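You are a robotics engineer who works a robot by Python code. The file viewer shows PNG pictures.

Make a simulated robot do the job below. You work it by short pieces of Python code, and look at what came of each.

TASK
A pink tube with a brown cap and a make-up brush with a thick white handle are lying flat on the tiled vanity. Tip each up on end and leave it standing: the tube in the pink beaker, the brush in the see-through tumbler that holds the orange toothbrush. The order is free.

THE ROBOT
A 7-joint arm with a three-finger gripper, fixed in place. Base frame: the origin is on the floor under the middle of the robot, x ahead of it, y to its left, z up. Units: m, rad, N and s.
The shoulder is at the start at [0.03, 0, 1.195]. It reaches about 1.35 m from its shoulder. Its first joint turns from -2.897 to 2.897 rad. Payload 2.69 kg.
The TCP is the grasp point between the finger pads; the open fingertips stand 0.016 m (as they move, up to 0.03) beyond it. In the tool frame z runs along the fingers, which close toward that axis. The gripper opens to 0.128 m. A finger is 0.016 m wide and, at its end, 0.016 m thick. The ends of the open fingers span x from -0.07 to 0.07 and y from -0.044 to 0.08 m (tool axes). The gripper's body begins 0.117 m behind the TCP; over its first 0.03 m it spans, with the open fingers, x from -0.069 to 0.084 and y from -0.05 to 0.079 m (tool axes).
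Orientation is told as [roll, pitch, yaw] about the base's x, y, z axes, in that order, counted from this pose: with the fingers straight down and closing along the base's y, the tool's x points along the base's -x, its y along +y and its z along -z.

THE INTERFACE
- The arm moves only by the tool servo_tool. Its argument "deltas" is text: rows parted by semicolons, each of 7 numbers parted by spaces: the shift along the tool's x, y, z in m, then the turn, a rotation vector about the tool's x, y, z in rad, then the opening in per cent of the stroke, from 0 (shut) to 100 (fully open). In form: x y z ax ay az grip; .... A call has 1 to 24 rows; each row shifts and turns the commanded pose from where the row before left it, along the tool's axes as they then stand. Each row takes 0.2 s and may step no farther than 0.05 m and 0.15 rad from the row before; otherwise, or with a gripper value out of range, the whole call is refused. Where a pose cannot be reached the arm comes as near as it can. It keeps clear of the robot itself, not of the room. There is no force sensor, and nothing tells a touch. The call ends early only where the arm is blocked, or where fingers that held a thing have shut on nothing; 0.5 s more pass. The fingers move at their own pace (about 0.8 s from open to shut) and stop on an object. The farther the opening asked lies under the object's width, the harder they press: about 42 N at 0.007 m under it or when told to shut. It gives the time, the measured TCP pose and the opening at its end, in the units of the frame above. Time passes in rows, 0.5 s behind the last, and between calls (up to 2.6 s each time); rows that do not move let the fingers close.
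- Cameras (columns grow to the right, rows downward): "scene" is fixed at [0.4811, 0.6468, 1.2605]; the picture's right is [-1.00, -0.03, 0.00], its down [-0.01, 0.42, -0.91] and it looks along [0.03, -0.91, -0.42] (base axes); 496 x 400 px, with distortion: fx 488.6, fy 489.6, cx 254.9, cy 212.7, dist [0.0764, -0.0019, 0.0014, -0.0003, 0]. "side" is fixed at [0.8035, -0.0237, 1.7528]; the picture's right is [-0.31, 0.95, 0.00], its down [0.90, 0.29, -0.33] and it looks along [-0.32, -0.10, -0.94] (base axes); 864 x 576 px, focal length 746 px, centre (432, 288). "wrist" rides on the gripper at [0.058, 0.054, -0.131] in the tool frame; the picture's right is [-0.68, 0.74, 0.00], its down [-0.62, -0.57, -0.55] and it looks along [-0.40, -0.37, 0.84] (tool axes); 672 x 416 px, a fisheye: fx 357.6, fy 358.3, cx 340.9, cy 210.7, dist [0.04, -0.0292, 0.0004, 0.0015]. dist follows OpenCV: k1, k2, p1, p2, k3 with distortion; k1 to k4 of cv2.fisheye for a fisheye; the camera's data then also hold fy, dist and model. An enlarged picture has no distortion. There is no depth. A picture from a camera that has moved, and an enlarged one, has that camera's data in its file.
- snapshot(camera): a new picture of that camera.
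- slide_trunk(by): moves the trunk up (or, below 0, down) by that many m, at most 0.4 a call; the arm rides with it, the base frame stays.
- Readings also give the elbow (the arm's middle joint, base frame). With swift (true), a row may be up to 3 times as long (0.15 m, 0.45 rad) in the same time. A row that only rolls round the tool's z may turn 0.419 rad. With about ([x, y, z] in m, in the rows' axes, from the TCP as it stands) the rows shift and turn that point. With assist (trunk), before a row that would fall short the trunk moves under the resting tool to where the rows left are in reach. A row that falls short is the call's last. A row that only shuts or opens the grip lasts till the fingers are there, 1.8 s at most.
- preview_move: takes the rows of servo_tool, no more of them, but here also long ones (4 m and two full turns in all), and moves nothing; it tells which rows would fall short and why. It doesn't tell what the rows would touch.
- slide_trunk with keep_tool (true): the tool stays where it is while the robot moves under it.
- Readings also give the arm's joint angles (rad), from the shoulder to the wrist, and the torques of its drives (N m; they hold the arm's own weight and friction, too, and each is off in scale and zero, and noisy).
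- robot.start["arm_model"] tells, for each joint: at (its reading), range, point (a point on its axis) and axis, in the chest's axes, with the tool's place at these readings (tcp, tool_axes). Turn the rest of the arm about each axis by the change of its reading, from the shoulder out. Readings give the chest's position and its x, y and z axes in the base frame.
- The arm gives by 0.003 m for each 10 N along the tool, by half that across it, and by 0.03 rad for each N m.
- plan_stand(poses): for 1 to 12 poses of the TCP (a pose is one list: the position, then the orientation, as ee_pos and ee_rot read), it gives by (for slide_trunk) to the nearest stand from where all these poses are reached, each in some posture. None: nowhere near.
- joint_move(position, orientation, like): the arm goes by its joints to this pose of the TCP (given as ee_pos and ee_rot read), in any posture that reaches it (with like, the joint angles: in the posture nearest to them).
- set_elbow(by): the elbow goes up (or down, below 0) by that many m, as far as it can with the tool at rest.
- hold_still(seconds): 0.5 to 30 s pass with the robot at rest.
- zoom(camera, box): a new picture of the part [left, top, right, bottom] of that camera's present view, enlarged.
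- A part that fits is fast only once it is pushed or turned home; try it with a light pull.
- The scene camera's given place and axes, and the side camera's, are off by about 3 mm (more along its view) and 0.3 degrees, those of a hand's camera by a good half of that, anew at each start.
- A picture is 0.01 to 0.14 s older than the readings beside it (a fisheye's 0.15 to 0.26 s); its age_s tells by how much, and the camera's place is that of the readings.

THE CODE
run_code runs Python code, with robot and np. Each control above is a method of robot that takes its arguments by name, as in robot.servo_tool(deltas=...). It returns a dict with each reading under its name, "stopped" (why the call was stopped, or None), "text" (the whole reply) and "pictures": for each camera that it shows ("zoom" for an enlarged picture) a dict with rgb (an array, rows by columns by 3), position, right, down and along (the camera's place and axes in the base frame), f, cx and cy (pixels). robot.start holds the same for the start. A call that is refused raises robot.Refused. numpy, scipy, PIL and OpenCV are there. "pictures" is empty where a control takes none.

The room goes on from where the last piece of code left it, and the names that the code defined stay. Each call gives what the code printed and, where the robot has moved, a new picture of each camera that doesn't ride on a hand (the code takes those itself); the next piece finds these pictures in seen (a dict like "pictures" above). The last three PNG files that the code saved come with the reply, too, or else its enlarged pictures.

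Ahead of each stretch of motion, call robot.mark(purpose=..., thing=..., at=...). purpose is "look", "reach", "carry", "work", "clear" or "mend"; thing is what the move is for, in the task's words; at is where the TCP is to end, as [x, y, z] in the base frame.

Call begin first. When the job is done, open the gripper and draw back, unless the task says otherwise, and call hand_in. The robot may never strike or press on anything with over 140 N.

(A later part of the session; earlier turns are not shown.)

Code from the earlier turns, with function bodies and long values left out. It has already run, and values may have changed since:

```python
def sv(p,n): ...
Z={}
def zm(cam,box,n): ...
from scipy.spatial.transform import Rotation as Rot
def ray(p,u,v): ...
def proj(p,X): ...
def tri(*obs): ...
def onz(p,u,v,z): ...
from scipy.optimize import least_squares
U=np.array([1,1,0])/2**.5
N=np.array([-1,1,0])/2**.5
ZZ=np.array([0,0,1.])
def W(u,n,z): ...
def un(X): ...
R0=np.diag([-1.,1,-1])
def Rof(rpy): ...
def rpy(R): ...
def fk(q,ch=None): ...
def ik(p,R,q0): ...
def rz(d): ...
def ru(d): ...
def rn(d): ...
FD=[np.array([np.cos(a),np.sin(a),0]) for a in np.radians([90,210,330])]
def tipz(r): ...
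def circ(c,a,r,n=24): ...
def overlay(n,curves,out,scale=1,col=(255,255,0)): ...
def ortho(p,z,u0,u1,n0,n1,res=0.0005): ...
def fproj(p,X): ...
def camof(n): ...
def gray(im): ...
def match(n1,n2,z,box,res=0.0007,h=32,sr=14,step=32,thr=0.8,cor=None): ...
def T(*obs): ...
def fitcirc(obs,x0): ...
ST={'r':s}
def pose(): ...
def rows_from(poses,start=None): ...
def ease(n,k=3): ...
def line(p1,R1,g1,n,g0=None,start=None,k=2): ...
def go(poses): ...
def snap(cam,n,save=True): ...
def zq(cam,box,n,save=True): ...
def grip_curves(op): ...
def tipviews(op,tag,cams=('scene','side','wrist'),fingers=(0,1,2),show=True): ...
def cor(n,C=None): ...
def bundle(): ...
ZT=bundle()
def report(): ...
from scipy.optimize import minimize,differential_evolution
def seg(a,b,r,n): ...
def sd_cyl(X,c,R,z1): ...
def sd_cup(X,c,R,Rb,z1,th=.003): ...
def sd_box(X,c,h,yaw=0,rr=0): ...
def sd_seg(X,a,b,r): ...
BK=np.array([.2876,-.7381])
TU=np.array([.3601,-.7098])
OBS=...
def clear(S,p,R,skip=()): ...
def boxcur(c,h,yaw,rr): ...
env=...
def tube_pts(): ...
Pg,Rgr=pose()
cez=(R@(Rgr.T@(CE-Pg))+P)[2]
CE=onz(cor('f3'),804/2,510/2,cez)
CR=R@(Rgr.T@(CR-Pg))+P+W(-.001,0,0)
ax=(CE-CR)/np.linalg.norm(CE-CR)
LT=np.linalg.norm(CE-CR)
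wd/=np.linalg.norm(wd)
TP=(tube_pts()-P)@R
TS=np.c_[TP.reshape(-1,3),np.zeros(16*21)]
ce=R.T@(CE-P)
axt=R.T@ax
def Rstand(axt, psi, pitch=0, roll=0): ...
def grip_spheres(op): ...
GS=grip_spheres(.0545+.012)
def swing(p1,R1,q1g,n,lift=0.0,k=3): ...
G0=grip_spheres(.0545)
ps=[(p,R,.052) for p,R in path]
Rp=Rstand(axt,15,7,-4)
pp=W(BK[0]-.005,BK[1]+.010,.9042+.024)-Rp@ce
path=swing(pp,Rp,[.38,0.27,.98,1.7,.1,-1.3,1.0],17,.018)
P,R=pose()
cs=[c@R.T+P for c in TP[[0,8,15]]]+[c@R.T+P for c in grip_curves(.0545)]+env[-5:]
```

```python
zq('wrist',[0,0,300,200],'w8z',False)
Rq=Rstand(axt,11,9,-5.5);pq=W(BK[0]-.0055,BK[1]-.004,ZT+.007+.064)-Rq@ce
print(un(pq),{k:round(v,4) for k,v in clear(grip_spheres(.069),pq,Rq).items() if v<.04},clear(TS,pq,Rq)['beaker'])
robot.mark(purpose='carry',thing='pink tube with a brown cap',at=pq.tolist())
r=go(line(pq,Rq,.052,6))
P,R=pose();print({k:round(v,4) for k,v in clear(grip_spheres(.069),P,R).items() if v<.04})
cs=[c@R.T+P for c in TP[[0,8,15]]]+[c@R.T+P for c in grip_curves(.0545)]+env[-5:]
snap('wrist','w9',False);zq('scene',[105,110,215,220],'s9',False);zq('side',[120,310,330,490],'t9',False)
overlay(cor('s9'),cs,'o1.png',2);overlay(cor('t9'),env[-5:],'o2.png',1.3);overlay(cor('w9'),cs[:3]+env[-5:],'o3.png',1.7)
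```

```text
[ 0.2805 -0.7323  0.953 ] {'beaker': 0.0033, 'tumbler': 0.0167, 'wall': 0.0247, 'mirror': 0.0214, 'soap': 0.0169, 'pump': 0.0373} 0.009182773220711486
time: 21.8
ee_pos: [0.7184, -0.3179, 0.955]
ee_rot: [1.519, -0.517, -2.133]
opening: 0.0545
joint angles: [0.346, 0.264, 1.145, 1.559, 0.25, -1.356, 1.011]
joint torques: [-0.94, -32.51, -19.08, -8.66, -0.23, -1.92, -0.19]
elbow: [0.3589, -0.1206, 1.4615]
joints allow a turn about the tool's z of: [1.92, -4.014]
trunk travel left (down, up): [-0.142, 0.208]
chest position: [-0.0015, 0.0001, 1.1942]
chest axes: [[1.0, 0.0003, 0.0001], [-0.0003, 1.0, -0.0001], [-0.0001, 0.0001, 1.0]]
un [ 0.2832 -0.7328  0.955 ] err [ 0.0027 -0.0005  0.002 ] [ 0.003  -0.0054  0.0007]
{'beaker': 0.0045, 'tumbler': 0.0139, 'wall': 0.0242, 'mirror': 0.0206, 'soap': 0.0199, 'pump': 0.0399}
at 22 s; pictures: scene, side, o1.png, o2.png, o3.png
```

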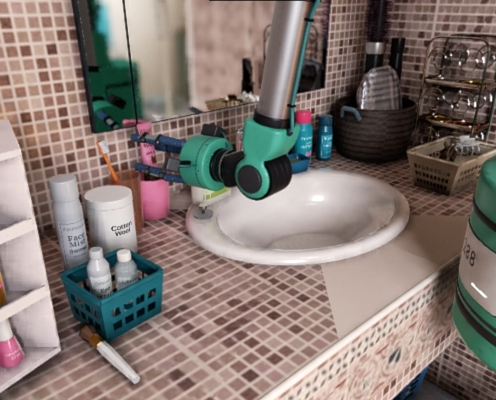

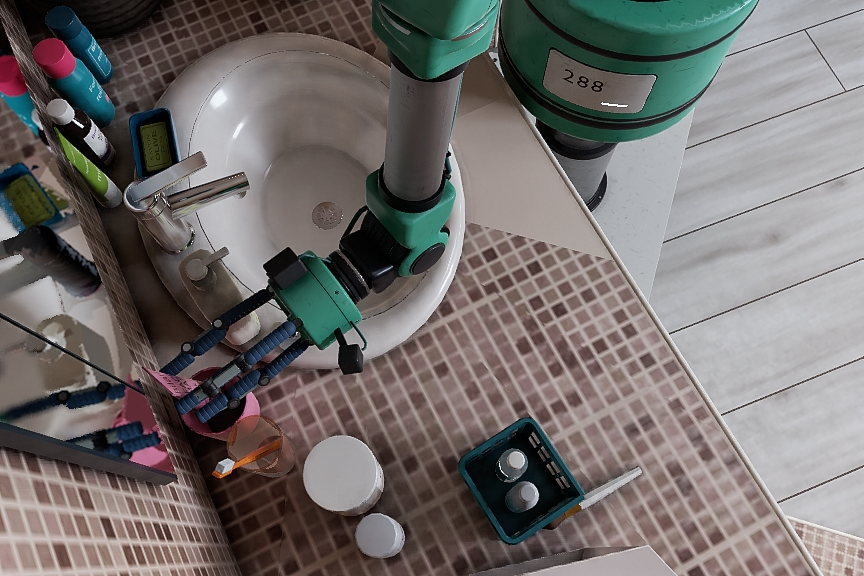

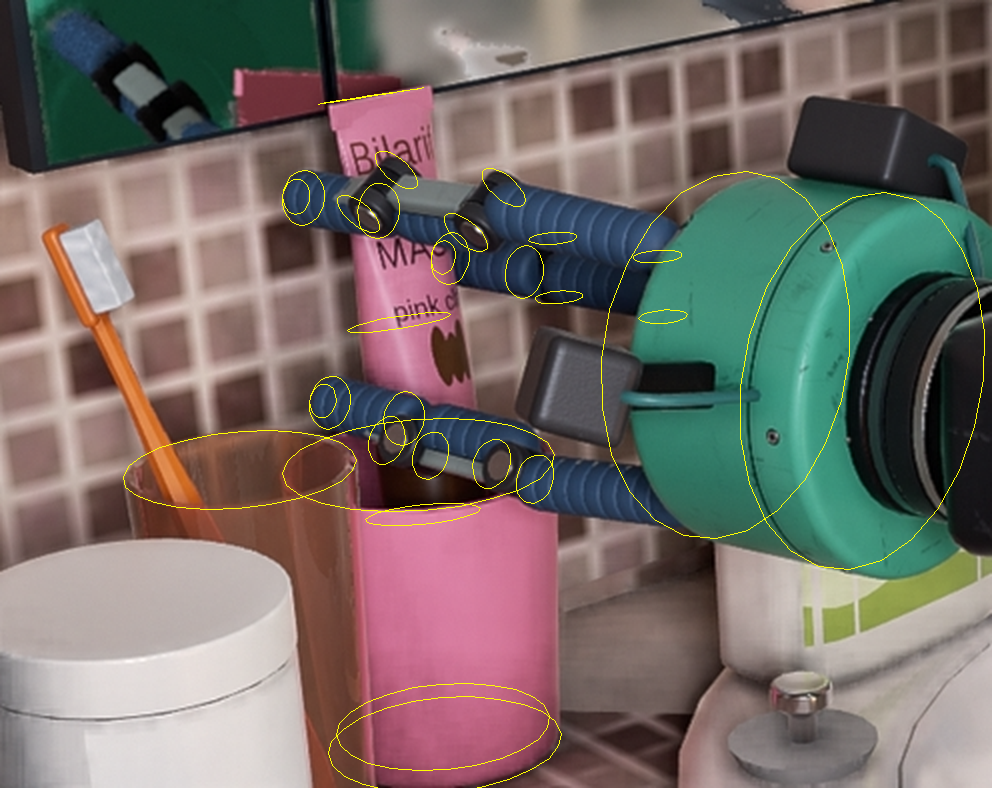

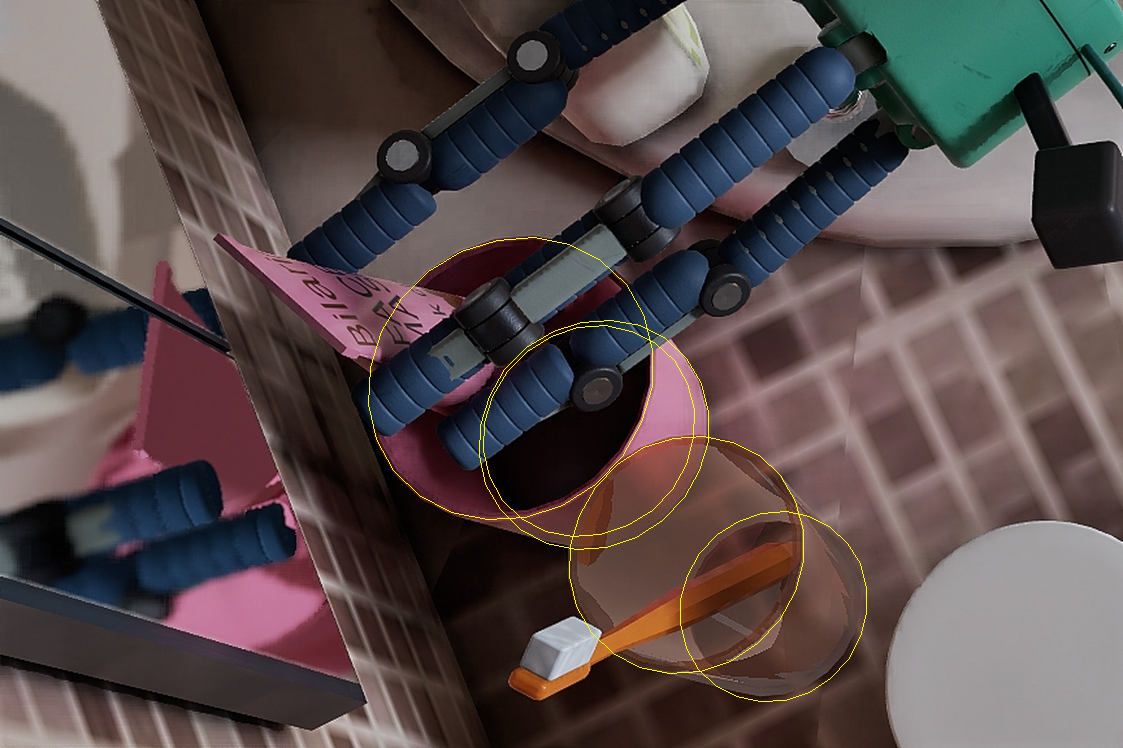

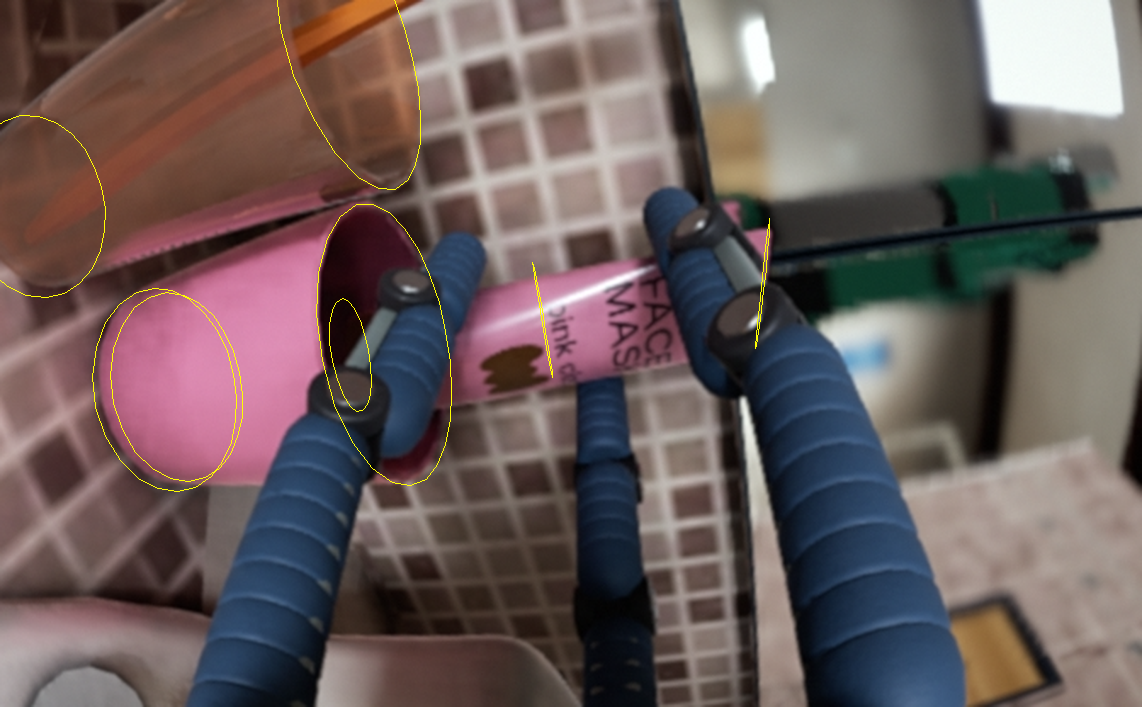

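```python
P,R=pose()
robot.mark(purpose='clear',thing='pink tube with a brown cap',at=P.tolist())
r=go([(P,R,g) for g in(.0552,.0584,.0616,.0648,.068)])
snap('wrist','w10');zq('scene',[105,110,215,220],'s10');zq('side',[120,310,330,490],'t10')
```

```text
time: 23.2
ee_pos: [0.7177, -0.3194, 0.954]
ee_rot: [1.517, -0.517, -2.133]
opening: 0.068
joint angles: [0.346, 0.265, 1.145, 1.559, 0.25, -1.356, 1.012]
joint torques: [-1.05, -32.97, -18.99, -8.58, -0.22, -1.78, -0.1]
elbow: [0.3614, -0.1195, 1.4626]
joints allow a turn about the tool's z of: [1.92, -4.014]
trunk travel left (down, up): [-0.142, 0.208]
chest position: [-0.0012, -0.0001, 1.1942]
chest axes: [[1.0, 0.0003, -0.0002], [-0.0003, 1.0, 0.0], [0.0002, 0.0, 1.0]]
un [ 0.2816 -0.7333  0.954 ] err [-0.0016 -0.0006 -0.001 ] [ 0.0009  0.0015 -0.001 ]
at 23 s; pictures: scene, side, w10.png, s10.png, t10.png
```

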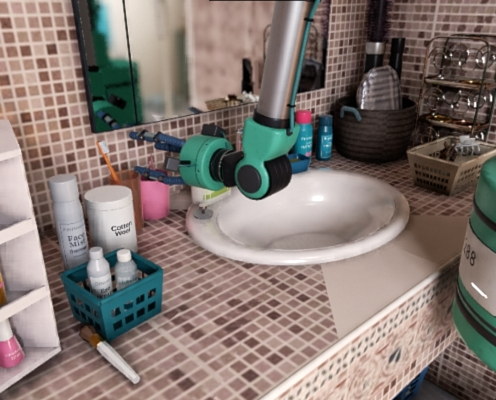

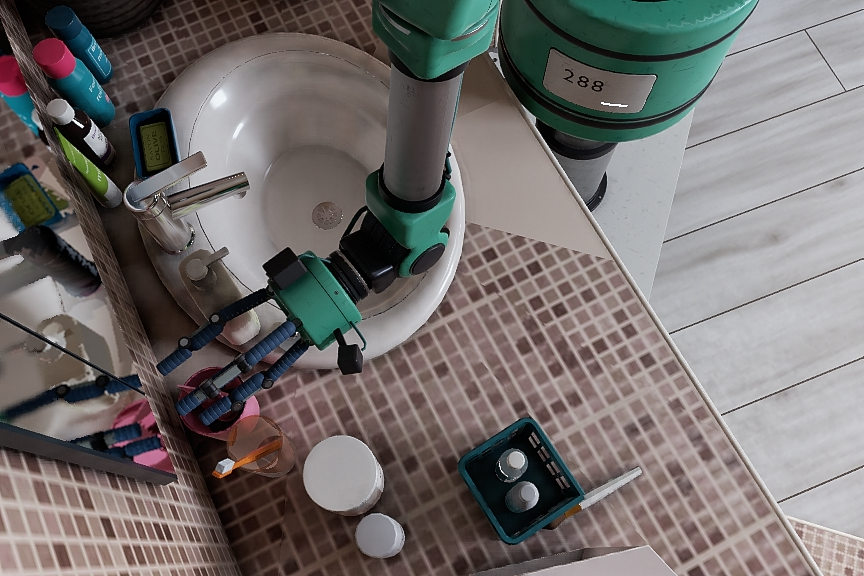

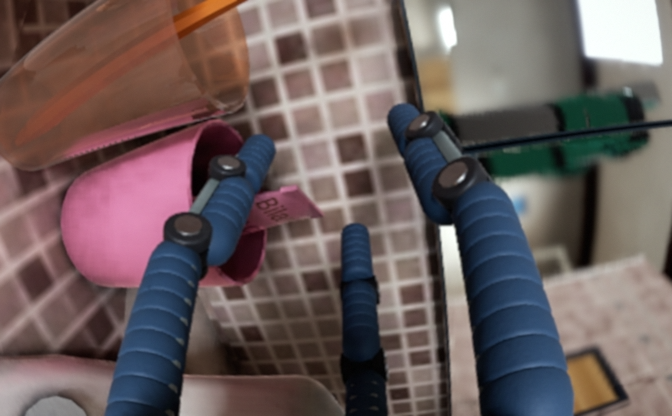

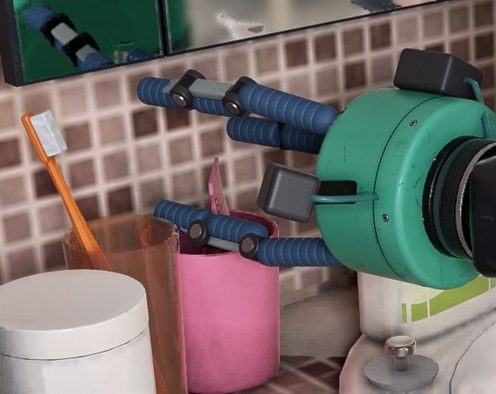

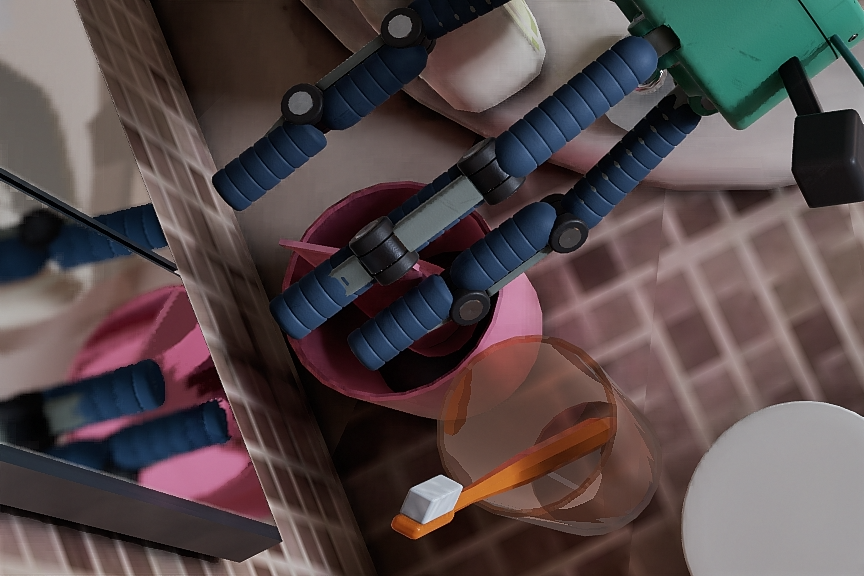

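```python
zq('scene',[68,315,156,390],'bs');zq('side',[520,450,664,546],'bt');sv(Z['w8z'],'w8z.png')
```

```text
at 23 s; pictures: bs.png, bt.png, w8z.png
```

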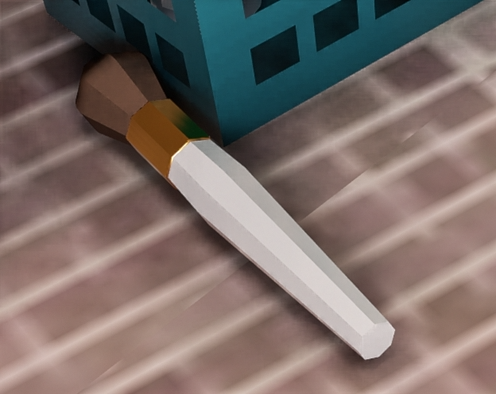

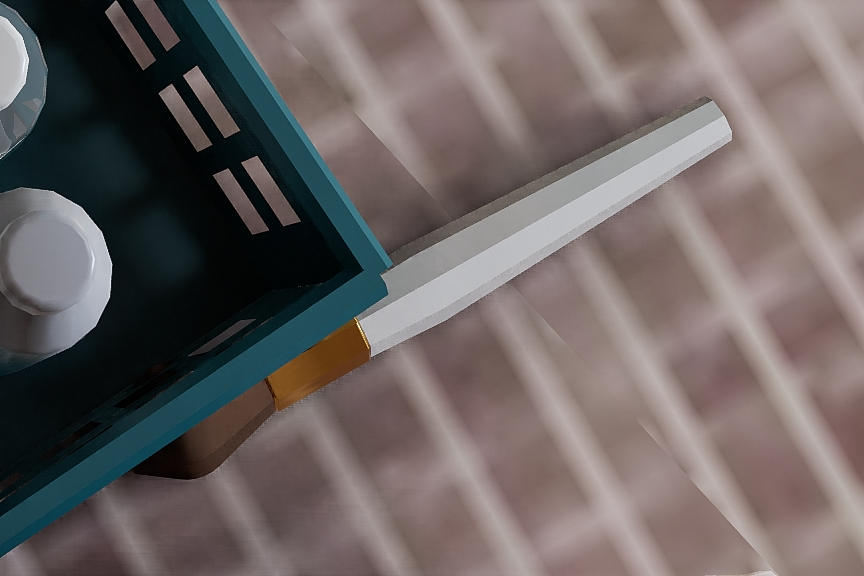

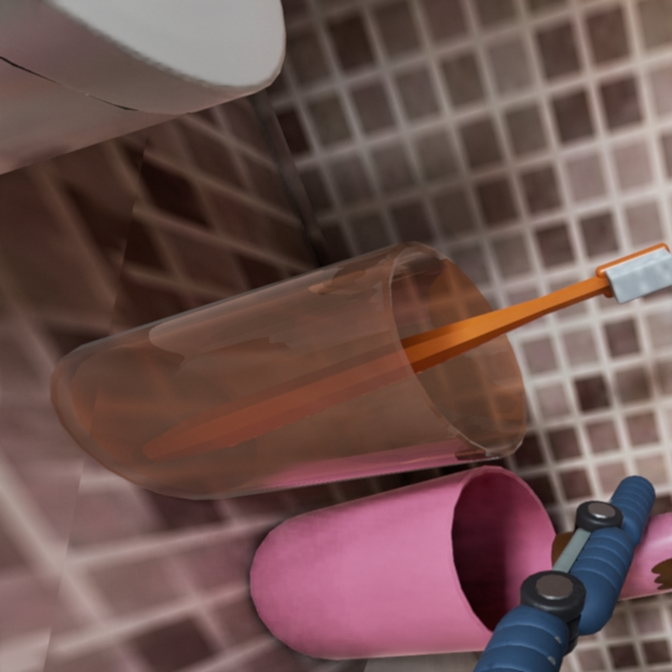

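```python
E=T(('bs',378,341),('bt',720,119));print('end',E)
print('ferrule vertex',T(('bs',172,158),('bt',370,347)),T(('bs',191,141),('bt',357,320)))
print('thick vertex',T(('bs',209,193),('bt',437,309)))
print('bristle bulge',T(('bs',78,97),('bt',207,476)))
print('basket bottom corner',un(onz(cor('bs'),222,147,ZT)))
# silhouette fit: axis + radii
def prof(x): return np.array([0,.072,.088,.110,x[9],x[9]+.013]),np.array([x[5],x[6],x[7],x[7],x[8],.006])
sil={'bt':[(707,97),(732,140),(600,153),(600,225),(500,203),(500,290),(440,326),(410,243),(372,358),(320,388),(280,410),(245,442),(208,476)],
     'bs':[(364,359),(393,325),(300,300),(320,245),(250,260),(280,205),(207,224),(250,173),(170,181),(210,139),(127,137),(168,101),(100,130),(82,116),(146,58)]}
def bres(x):
    e=W(x[0],E[0][1],x[1]);a=W(x[2],-1,x[3]);a/=np.linalg.norm(a);sx,rx=prof(x);r=[]
    for n,pts in sil.items():
        for pt in pts:
            o,d=ray(cor(n),*pt);c=np.cross(a,d);c/=np.linalg.norm(c)
            t=np.linalg.lstsq(np.c_[a,-d],o-e,rcond=None)[0][0]
            r.append(abs((o-e)@c)-np.interp(t,sx,rx))
    return np.r_[np.array(r)*1000,x[4]]
o=least_squares(bres,[.5812,.82,.02,.05,0,.0055,.01,.008,.014,.13],x_scale=.001,loss='soft_l1');x=o.x;print(x,np.round(o.fun,1))
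BE=W(x[0],E[0][1],x[1]);BA=W(x[2],-1,x[3]);BA/=np.linalg.norm(BA);BS,BR=prof(x)
bc=[circ(BE+BA*a,BA,b) for a,b in zip(BS,BR)]
overlay(cor('bs'),bc,'o1.png',2);overlay(cor('bt'),bc,'o2.png',1)
print([un(BE+BA*a) for a in BS])
# toothbrush line from planes
def plane(n,a,b):
    o,d1=ray(cor(n),*a);_,d2=ray(cor(n),*b);c=np.cross(d1,d2);c/=np.linalg.norm(c);return c,c@o
pl=[plane('w8z',(145,450),(600,285)),plane('t10',(465,497),(608,431)),plane('e2',(122,90),(170,190))]
for z in(.82,.85,.89,.9286,.965):
    A=np.array([c[:2] for c,_ in pl]);b=np.array([k-c[2]*z for c,k in pl]);xy=np.linalg.lstsq(A,b,rcond=None)[0];print(z,un([*xy,z])[:2]-TU,A@xy-b)
print(un(onz(cor('w8z'),145,450,.82))[:2]-TU,un(onz(cor('w8z'),145,450,.825))[:2]-TU)
print('bristle corner',T(('w8z',620,303),('e2',139,71),('t10',463,487)))
```

```text
end (array([ 0.5807, -0.3183,  0.8212]), [0.0005, 0.0005])
ferrule vertex (array([ 0.5866, -0.406 ,  0.826 ]), [0.0002, 0.0002]) (array([ 0.5809, -0.4061,  0.8282]), [0.0001, 0.0001])
thick vertex (array([ 0.5859, -0.3897,  0.8242]), [0.0008, 0.0008])
bristle bulge (array([ 0.5927, -0.4471,  0.8248]), [0.0005, 0.0005])
basket bottom corner [ 0.5686 -0.4162  0.8133]
[ 0.581   0.8228  0.0112  0.0006 -0.      0.0047  0.0081  0.0068  0.0119  0.1331] [ 0.2 -0.1 -0.2  0.  -0.2  0.2 -0.1  0.6  0.   0.1 -0.   0.  -0.   0.2  0.  -0.4  0.3  0.  -0.3  0.1 -0.3 -0.   0.1 -0.4 -0.1  0.9 -0.4  0.1 -0. ]
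[array([ 0.581 , -0.3183,  0.8228]), array([ 0.5818, -0.3903,  0.8229]), array([ 0.582 , -0.4063,  0.8229]), array([ 0.5822, -0.4283,  0.8229]), array([ 0.5825, -0.4514,  0.8229]), array([ 0.5826, -0.4644,  0.8229])]
0.82 [-0.0099  0.0164] [-0.0007 -0.0014  0.0008]
0.85 [-0.0037  0.007 ] [-0.0005 -0.0011  0.0007]
0.89 [ 0.0045 -0.0054] [-0.0003 -0.0007  0.0004]
0.9286 [ 0.0125 -0.0174] [-0.0001 -0.0003  0.0002]
0.965 [ 0.02   -0.0287] [ 0.0001  0.0001 -0.0001]
[-0.0098  0.014 ] [-0.0105  0.0174]
bristle corner (array([ 0.3751, -0.7305,  0.9748]), [0.0037, 0.0006, 0.004])
at 23 s; pictures: o1.png, o2.png
```

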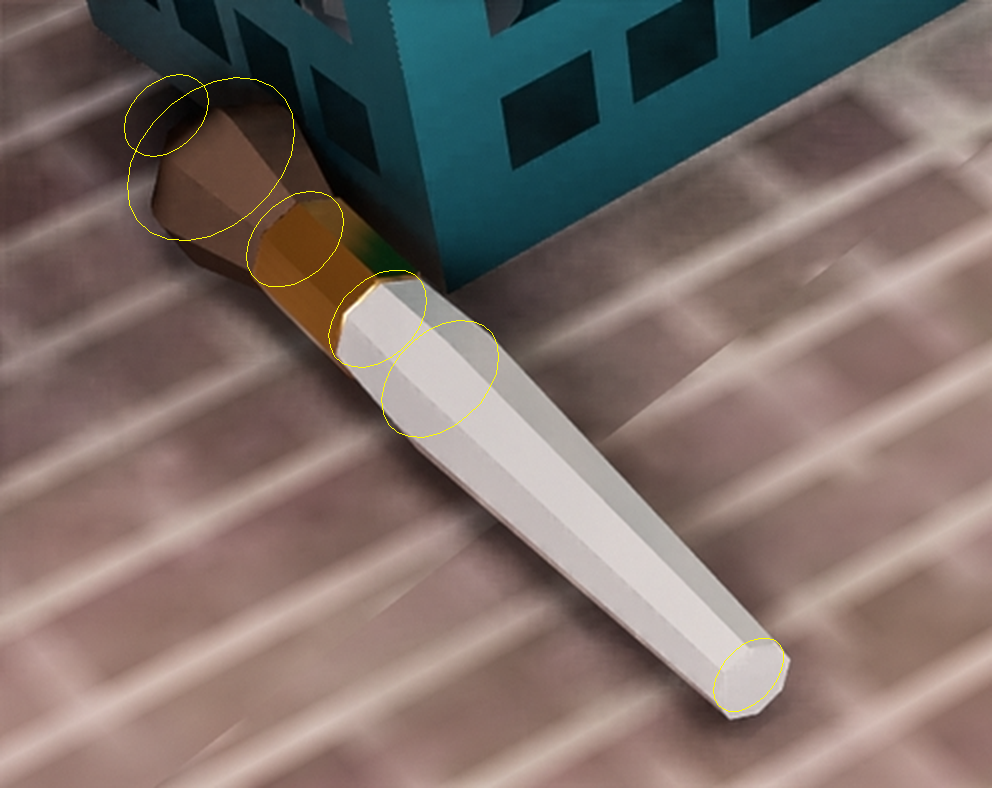

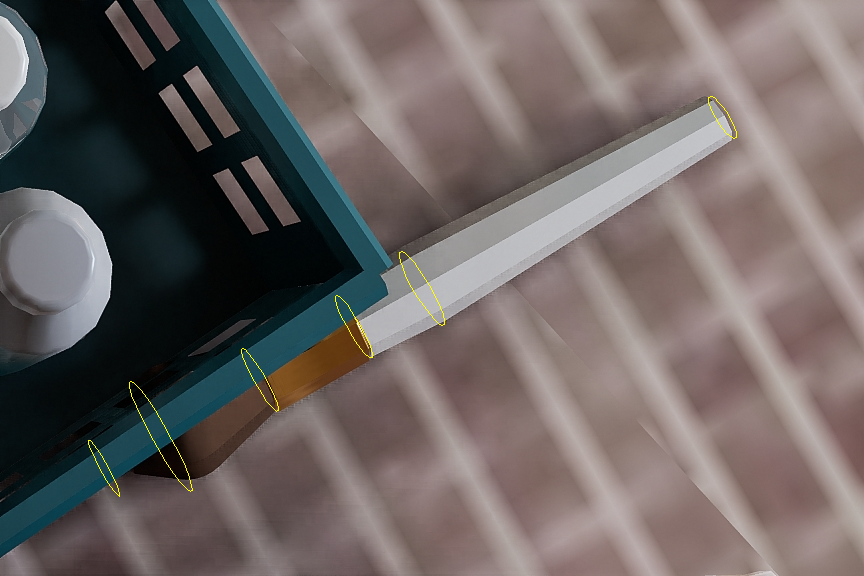

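```python
k1=T(('s10',216,157),('w10',322,215),('t10',279,241));k2=T(('s10',211,172),('w10',297,187));print(k1,k2)
OBS['tube']=lambda X:np.minimum(sd_seg(X,k1[0],k2[0],.001),np.minimum(sd_seg(X,k1[0]-[0,0,.015],k2[0]-[0,0,.015],.002),sd_seg(X,k1[0]-[0,0,.03],k2[0]-[0,0,.03],.002)))
TB0=np.r_[TU+[-.0099,.0164],.82];TB1=np.r_[TU+[.0257,-.0374],.993]
# brush model
BE=W(.5807,-.3183,.819);BA=W(.008,-1,.035);BA/=np.linalg.norm(BA);BS=np.array([0,.072,.088,.110,.129,.142]);BR=np.array([.0052,.008,.0068,.0068,.012,.005])
Rb=rn(-3)@rz(15.5+1)@R0;rb=(2*.0074+.016)/1.5;sb=.071
pb=BE+BA*sb+U*(rb-.008-.0076)-Rb[:,2]*.022
tC=pb+Rb@(FD[2]*rb+ZZ*tipz(rb));pb[2]+=ZT+.0008-tC[2]
print(un(pb),2*(rb-.008),[un(pb+Rb@(f*rb+ZZ*tipz(rb))) for f in FD])
for g in(.025,.044): print({k:round(v,4) for k,v in clear(grip_spheres(g),pb,Rb).items() if v<.06})
ppre=pb+W(-.003,.012,.035)
P,R=pose();q0,_=ik(P,R,ST['r']['joint angles']);q1,e=ik(ppre,Rb,[-.19,.3,.75,1.6,0.1,.4,-.1]);print(q0,q1,e)
from scipy.interpolate import CubicSpline
way=np.array([P,P+W(.004,.004,.018),P+W(.003,.03,.04),W(.285,-.62,1.01),W(.38,-.46,1.01),W(.51,-.36,.96),W(.572,-.366,.905),ppre])
sd=np.r_[0,np.cumsum(np.linalg.norm(np.diff(way,axis=0),axis=1))];sp=CubicSpline(sd,way);print(sd)
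path=[]
for f in ease(24,4):
    x=f*sd[-1];h=np.clip((x-.03)/(sd[-1]-.05),0,1);h=0.6*h+0.4*(h*h*(3-2*h))
    Rf=Rot.from_matrix(fk(q0+(q1-q0)*h)[1]).as_matrix();path.append((sp(x),Rf,.068+(.044-.068)*np.clip((h-.3)/.4,0,1)))
path[-1]=(ppre,Rb,.044)
for p,R_,g in path:
    a=clear(grip_spheres(g),p,R_);ks=sorted(a,key=a.get)[:2];print(un(p),round(g,3),[(k,round(a[k],3)) for k in ks])
print(robot.preview_move(deltas=rows_from(path))['text'])
```

```text
(array([ 0.2644, -0.761 ,  0.9392]), [0.0006, 0.0005, 0.0002]) (array([ 0.2924, -0.7231,  0.943 ]), [0.0026, 0.0026])
[ 0.585  -0.3893  0.8442] 0.025066666666666668 [array([ 0.5964, -0.3712,  0.8157]), array([ 0.5973, -0.4068,  0.8158]), array([ 0.5661, -0.3898,  0.8141])]
{'bottles': 0.0382, 'basket': 0.0098, 'shelf': 0.0079}
{'bottles': 0.0382, 'basket': 0.0104, 'shelf': 0.0079}
[ 0.3449  0.2666  1.1432  1.5563  0.2497 -1.3536  1.01  ] [-0.2073  0.3128  0.7018  1.5612  0.0576  0.5229 -0.1299] 1.8994741601390752e-06
[0.     0.0189 0.0529 0.1378 0.3239 0.4953 0.5784 0.6084]
[ 0.2835 -0.7332  0.9603] 0.068 [('tube', 0.001), ('beaker', 0.009)]
[ 0.2856 -0.7296  0.9715] 0.068 [('tube', 0.005), ('tumbler', 0.011)]
[ 0.2859 -0.7178  0.985 ] 0.068 [('tube', 0.007), ('tumbler', 0.017)]
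[ 0.284  -0.6959  0.9974] 0.068 [('tube', 0.016), ('tumbler', 0.028)]
[ 0.2823 -0.6662  1.0057] 0.068 [('tumbler', 0.04), ('tube', 0.043)]
[ 0.283  -0.6359  1.0091] 0.068 [('tumbler', 0.06), ('pump', 0.063)]
[ 0.2879 -0.6063  1.0107] 0.068 [('pump', 0.077), ('tumbler', 0.084)]
[ 0.2973 -0.5781  1.0121] 0.068 [('cotton', 0.093), ('pump', 0.098)]
[ 0.3107 -0.5512  1.0132] 0.068 [('cotton', 0.102), ('sink', 0.117)]
[ 0.3271 -0.5253  1.0137] 0.064 [('cotton', 0.111), ('sink', 0.121)]
[ 0.3459 -0.5002  1.0133] 0.061 [('cotton', 0.119), ('sink', 0.127)]
[ 0.3663 -0.4757  1.0117] 0.057 [('bottles', 0.115), ('cotton', 0.12)]
[ 0.3875 -0.4515  1.0088] 0.053 [('bottles', 0.096), ('basket', 0.113)]
[ 0.4092 -0.4281  1.0042] 0.049 [('bottles', 0.085), ('basket', 0.099)]
[ 0.4314 -0.4063  0.9977] 0.045 [('bottles', 0.08), ('basket', 0.086)]
[ 0.4543 -0.3873  0.9891] 0.044 [('bottles', 0.066), ('basket', 0.077)]
[ 0.478  -0.3721  0.9781] 0.044 [('bottles', 0.055), ('basket', 0.069)]
[ 0.5028 -0.3619  0.9644] 0.044 [('bottles', 0.052), ('basket', 0.056)]
[ 0.5284 -0.3575  0.9479] 0.044 [('basket', 0.04), ('bottles', 0.058)]
[ 0.5527 -0.3591  0.9282] 0.044 [('basket', 0.022), ('bottles', 0.055)]
[ 0.5685 -0.3641  0.9102] 0.044 [('basket', 0.013), ('shelf', 0.041)]
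[ 0.5771 -0.3699  0.8953] 0.044 [('basket', 0.016), ('shelf', 0.028)]
[ 0.5809 -0.3746  0.8847] 0.044 [('basket', 0.016), ('shelf', 0.022)]
[ 0.582  -0.3773  0.8792] 0.044 [('basket', 0.016), ('shelf', 0.019)]
Traceback (most recent call last):
  File "code34", line 23, in <module>
    print(robot.preview_move(deltas=rows_from(path))['text'])
                                    ~~~~~~~~~^^^^^^
  File "code13", line 9, in rows_from
    assert np.linalg.norm(d)<=0.05 and np.linalg.norm(a)<=0.15,(np.linalg.norm(d),np.linalg.norm(a))
           ^^^^^^^^^^^^^^^^^^^^^^^^^^^^^^^^^^^^^^^^^^^^^^^^^^^
AssertionError: (np.float64(0.03192460132908007), np.float64(0.1504827771113444))
at 23 s; pictures: none, as the robot has not moved
```

```python
pb=pb+N*.002;ppre=pb+W(-.003,.012,.035);way[-1]=ppre;way[-2]+=N*.004
sd=np.r_[0,np.cumsum(np.linalg.norm(np.diff(way,axis=0),axis=1))];sp=CubicSpline(sd,way)
path=[]
for f in ease(24,4):
    x=f*sd[-1];h=np.clip((x-.025)/(sd[-1]-.035),0,1);h=0.8*h+0.2*(h*h*(3-2*h))
    Rf=Rot.from_matrix(fk(q0+(q1-q0)*h)[1]).as_matrix();path.append((sp(x),Rf,.068+(.044-.068)*np.clip((h-.3)/.4,0,1)))
path[-1]=(ppre,Rb,.044)
t=robot.preview_move(deltas=rows_from(path))['text'];print(t)
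if t.startswith('every row'):
    robot.mark(purpose='reach',thing='make-up brush with a thick white handle',at=pb.tolist())
    r=go(path)
    P,R=pose();bc=[circ(BE+BA*a,BA,b) for a,b in zip(BS,BR)]
    snap('wrist','w11',False);zq('scene',[20,190,200,400],'s11',False);zq('side',[150,350,310,490],'t11')
    overlay(cor('w11'),bc,'o1.png',1.7);overlay(cor('s11'),[c@R.T+P for c in grip_curves(r['opening'])],'o2.png',2)
```

```text
would fall short: row 18, 19, 20, 21, 22, 23 (row 18: the arm can't take that pose from this posture; short by 0.029 m and 0.122 rad; another posture of the arm reaches the last pose; with assist the robot looks for a place from which the rows are in reach)
at 23 s; pictures: scene, side
```

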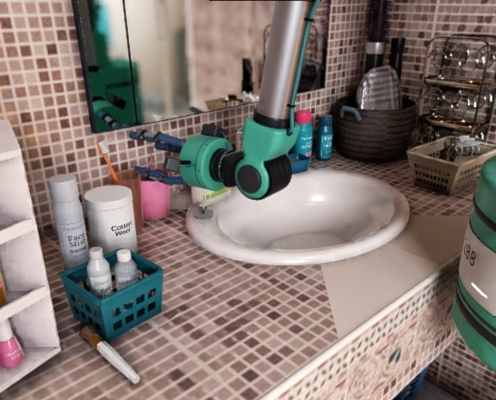

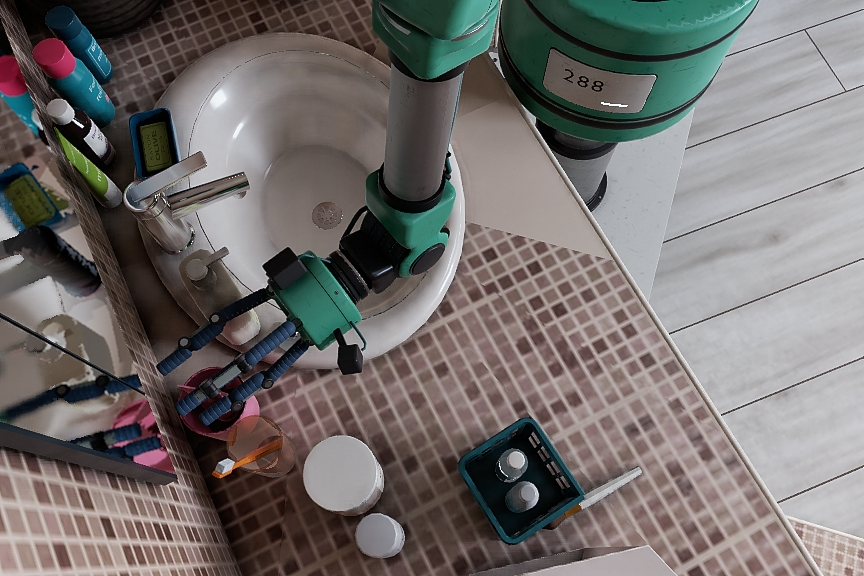

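```python
def az(p): return np.arctan2(p[1],p[0]-.0286)
def dec(p,R):
    A=Rot.from_rotvec(-ZZ*az(p)).as_matrix()@R@R0.T;z=A[:,2]
    pit=np.arctan2(z[0],z[2]);out=-np.arcsin(z[1])
    B=Rot.from_euler('YX',[pit,out]).as_matrix().T@A
    return np.array([pit,out,np.arctan2(B[1,0],B[0,0])])
def comp(p,e): return Rot.from_rotvec(ZZ*az(p)).as_matrix()@Rot.from_euler('YXZ',e).as_matrix()@R0
P,R=pose();e0=dec(P,R);e1=dec(ppre,Rb);print(e0,e1,np.abs(comp(P,e0)-R).max())
path=[]
for f in ease(24,4):
    x=f*sd[-1];h=np.clip((x-.025)/(sd[-1]-.035),0,1);h=0.8*h+0.2*(h*h*(3-2*h));p=sp(x)
    e=e0+(e1-e0)*h;e[1]=e0[1]*np.clip(1-h/.5,0,1)+e1[1]*np.clip((h-.88)/.12,0,1)
    path.append((p,comp(p,e),.068+(.044-.068)*np.clip((h-.3)/.4,0,1)))
qq=q0;mins=[]
for p,R_,g in path:
    qq,_=ik(p,R_,qq);a=clear(grip_spheres(g),p,R_);ks=sorted(a,key=a.get)[:2];mins.append(a[ks[0]]);print(qq,[(k,round(a[k],3)) for k in ks])
t=robot.preview_move(deltas=rows_from(path))['text'];print(t)
```

```text
[-1.5235 -0.1546 -1.0605] [-0.0443  0.028   0.0655] 3.3306690738754696e-16
[ 0.3427  0.255   1.1388  1.5649  0.25   -1.3464  1.0081] [('tube', 0.001), ('beaker', 0.009)]
[ 0.3379  0.2302  1.1337  1.5861  0.251  -1.338   1.0058] [('tube', 0.005), ('tumbler', 0.011)]
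[ 0.3329  0.182   1.1227  1.6385  0.2467 -1.3072  0.9831] [('tube', 0.007), ('tumbler', 0.018)]
[ 0.3275  0.1144  1.1039  1.7216  0.2358 -1.2505  0.9371] [('tube', 0.015), ('tumbler', 0.028)]
[ 0.3187  0.0429  1.0789  1.8178  0.2204 -1.1795  0.8789] [('tumbler', 0.041), ('tube', 0.043)]
[ 0.3065 -0.0166  1.0507  1.9043  0.2029 -1.1034  0.8195] [('tumbler', 0.061), ('pump', 0.065)]
[ 0.2895 -0.0669  1.0161  1.9808  0.1829 -1.0167  0.7587] [('pump', 0.078), ('tumbler', 0.085)]
[ 0.2669 -0.109   0.9748  2.0455  0.1605 -0.9169  0.6971] [('cotton', 0.095), ('pump', 0.1)]
[ 0.2393 -0.142   0.929   2.097   0.1349 -0.806   0.6369] [('cotton', 0.104), ('sink', 0.116)]
[ 0.2071 -0.1651  0.8818  2.1338  0.1049 -0.6871  0.5809] [('cotton', 0.11), ('sink', 0.12)]
[ 0.1709 -0.1778  0.8361  2.1555  0.0674 -0.5639  0.5333] [('cotton', 0.119), ('sink', 0.126)]
[ 0.1314 -0.1796  0.794   2.1626  0.0162 -0.4403  0.5015] [('bottles', 0.114), ('cotton', 0.119)]
[ 0.0795 -0.1703  0.7564  2.1568 -0.     -0.3199  0.4481] [('bottles', 0.096), ('basket', 0.113)]
[ 0.0239 -0.1501  0.7239  2.1395 -0.0002 -0.2044  0.3829] [('bottles', 0.085), ('basket', 0.098)]
[-0.0305 -0.1182  0.6963  2.1104 -0.0007 -0.0946  0.3187] [('bottles', 0.08), ('basket', 0.085)]
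[-0.0821 -0.0707  0.6676  2.0728 -0.0047  0.0077  0.2593] [('bottles', 0.066), ('basket', 0.075)]
[-0.1289 -0.0147  0.647   2.0207  0.0007  0.1058  0.1917] [('bottles', 0.055), ('basket', 0.069)]
[-0.1694  0.0535  0.6281  1.9573  0.0005  0.199   0.1318] [('bottles', 0.052), ('basket', 0.057)]
[-0.2018  0.1331  0.6093  1.8831  0.0004  0.2883  0.0741] [('basket', 0.042), ('bottles', 0.059)]
[-0.2184  0.2198  0.5914  1.8016  0.0309  0.3735 -0.0143] [('basket', 0.024), ('bottles', 0.059)]
[-0.222   0.2909  0.5778  1.736   0.0474  0.4369 -0.074 ] [('basket', 0.017), ('shelf', 0.043)]
[-0.2184  0.3434  0.5687  1.6885  0.0564  0.4806 -0.1134] [('basket', 0.018), ('shelf', 0.033)]
[-0.2131  0.3738  0.5657  1.6626  0.0601  0.4966 -0.1304] [('basket', 0.017), ('shelf', 0.024)]
[-0.2099  0.3846  0.5671  1.6544  0.0606  0.4926 -0.1308] [('basket', 0.017), ('shelf', 0.021)]
every row is in reach
at 23 s; pictures: scene, side
```

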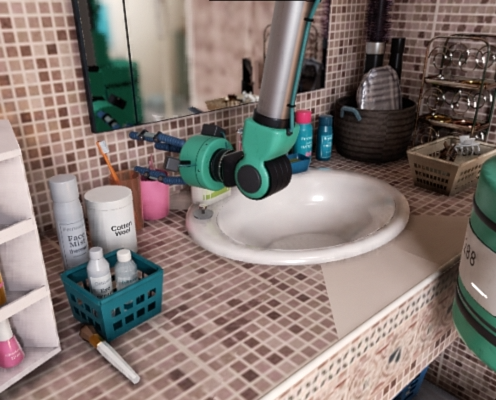

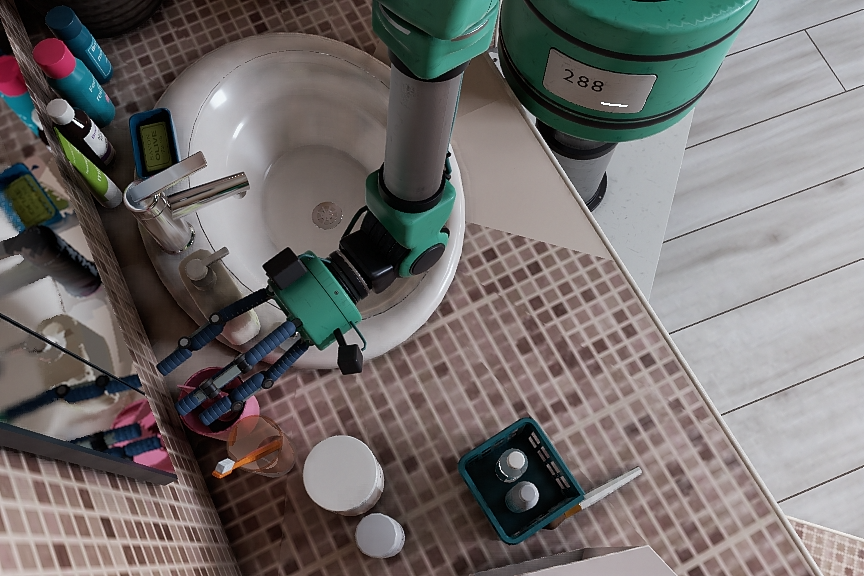

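```python
robot.mark(purpose='reach',thing='make-up brush with a thick white handle',at=pb.tolist())
r=go(path)
P,R=pose();bc=[circ(BE+BA*a,BA,b) for a,b in zip(BS,BR)]
snap('wrist','w11',False);zq('scene',[0,150,200,400],'s11',False);zq('side',[150,350,310,490],'t11')
overlay(cor('w11'),bc,'o1.png',1.7);overlay(cor('s11'),[c@R.T+P for c in grip_curves(r['opening'])],'o2.png',2)
```

```text
time: 30.1
ee_pos: [0.6777, 0.1461, 0.8788]
ee_rot: [0.022, -0.046, 0.284]
opening: 0.0431
joint angles: [-0.211, 0.393, 0.555, 1.665, 0.054, 0.487, -0.122]
joint torques: [-1.28, -37.89, -20.44, -11.59, -0.23, 0.21, -0.14]
elbow: [0.3756, 0.0764, 1.5743]
joints allow a turn about the tool's z of: [3.142, -2.793]
trunk travel left (down, up): [-0.142, 0.208]
chest position: [-0.0014, 0.0, 1.1942]
chest axes: [[1.0, 0.0003, 0.0], [-0.0003, 1.0, 0.0], [0.0, 0.0, 1.0]]
un [ 0.5825 -0.3759  0.8788] err [ 0.0005 -0.0006 -0.0004] [-0.0029 -0.0008 -0.0035]
at 30 s; pictures: scene, side, t11.png, o1.png, o2.png
```

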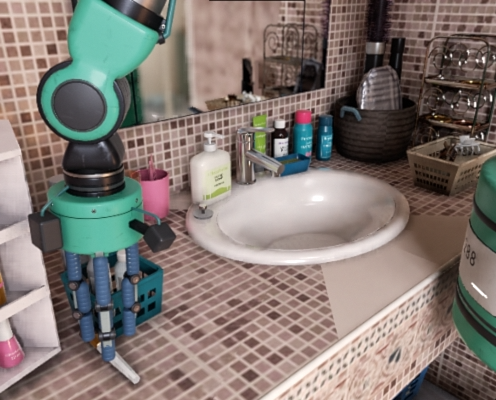

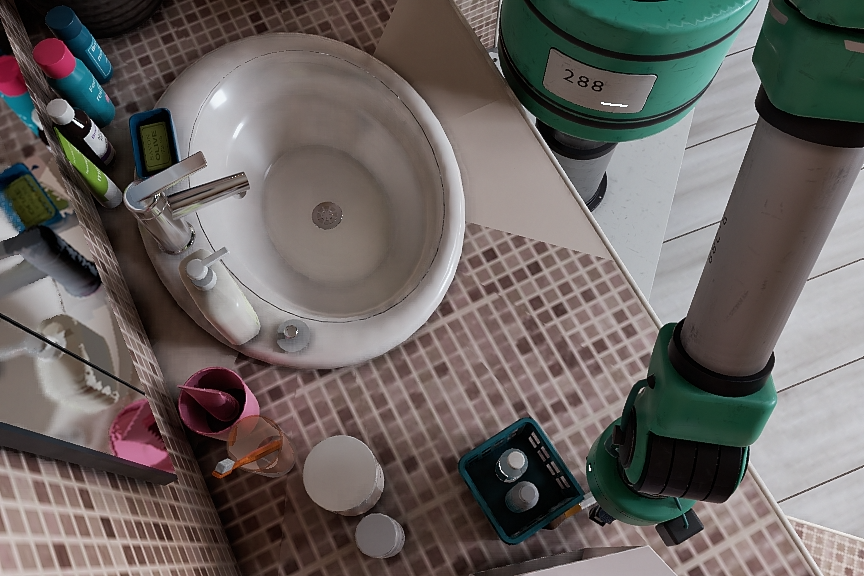

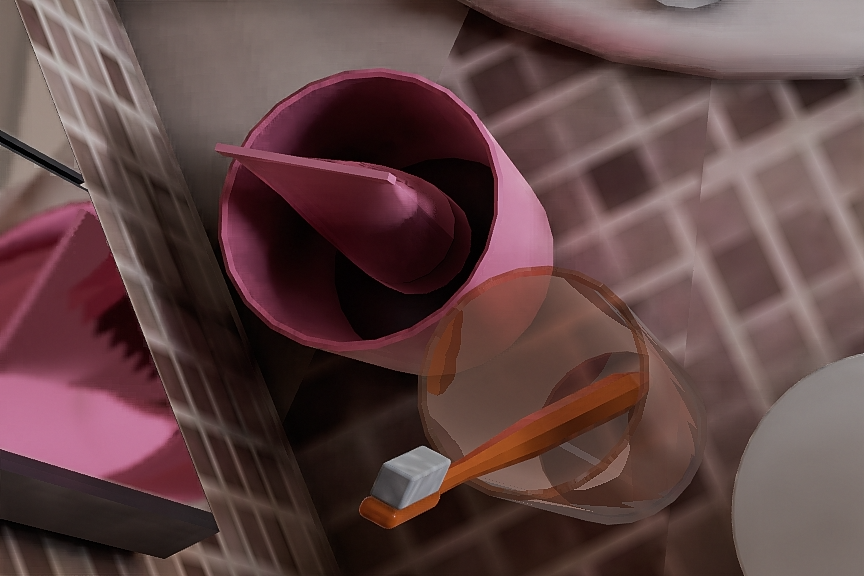

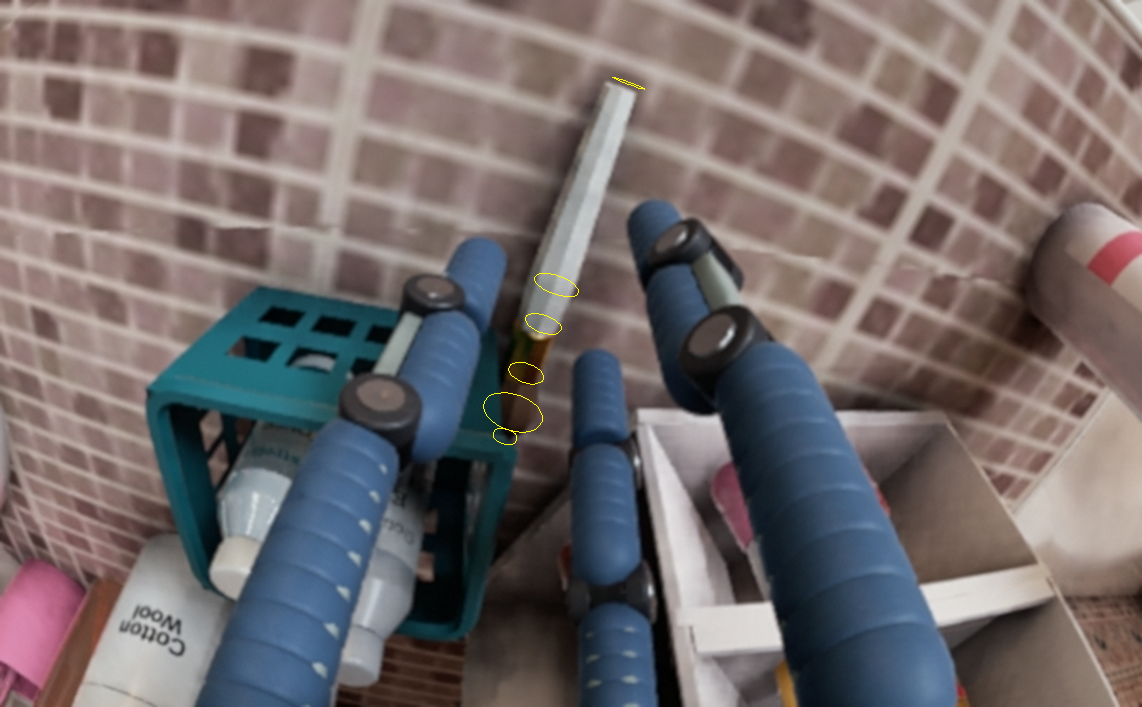

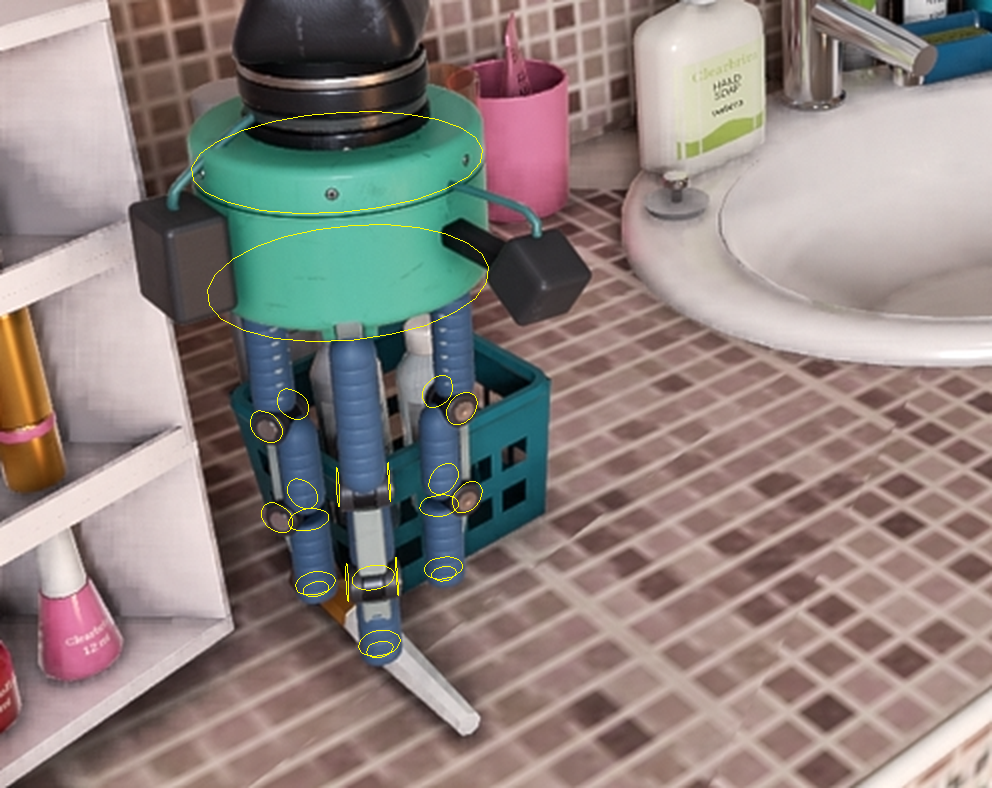

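```python
P,R=pose();p=cor('w11');print(R.T@(p['position']-P))
m=match('w11','tC',ZT,(.44,.72,-.45,-.22),cor=cor,thr=.85,step=24);A=np.array([np.r_[x[2][:2],x[3:5]] for x in m]);print(len(m),np.median(A[:,2:],axis=0))
c=un(p['position']);G=np.vstack([np.c_[np.ones(len(A)),np.zeros(len(A)),A[:,0]-c[0]],np.c_[np.zeros(len(A)),np.ones(len(A)),A[:,1]-c[1]]]);y=np.r_[A[:,2],A[:,3]]
o=least_squares(lambda x:(G@x-y)/.0003,np.zeros(3),loss='cauchy');print('camera shift u,n,z',o.x[:2],o.x[2]*(c[2]-ZT))
tipviews(.0431,'p11',cams=('scene','wrist'))
print('shelf',T(('w11',637/1.7,424/1.7),('d',146,277)),'basket',T(('w11',516/1.7,447/1.7),('d',237,168)))
```

```text
[ 0.0606  0.0537 -0.1317]
12 [0.0015 0.0015]
camera shift u,n,z [0.0015 0.0014] -0.0003102055718577268
shelf (array([ 0.627 , -0.432 ,  0.8283]), [0.003, 0.003]) basket (array([ 0.5738, -0.4061,  0.8886]), [0.0006, 0.0006])
at 30 s; pictures: tv_scene.png, tv_wrist.png
```

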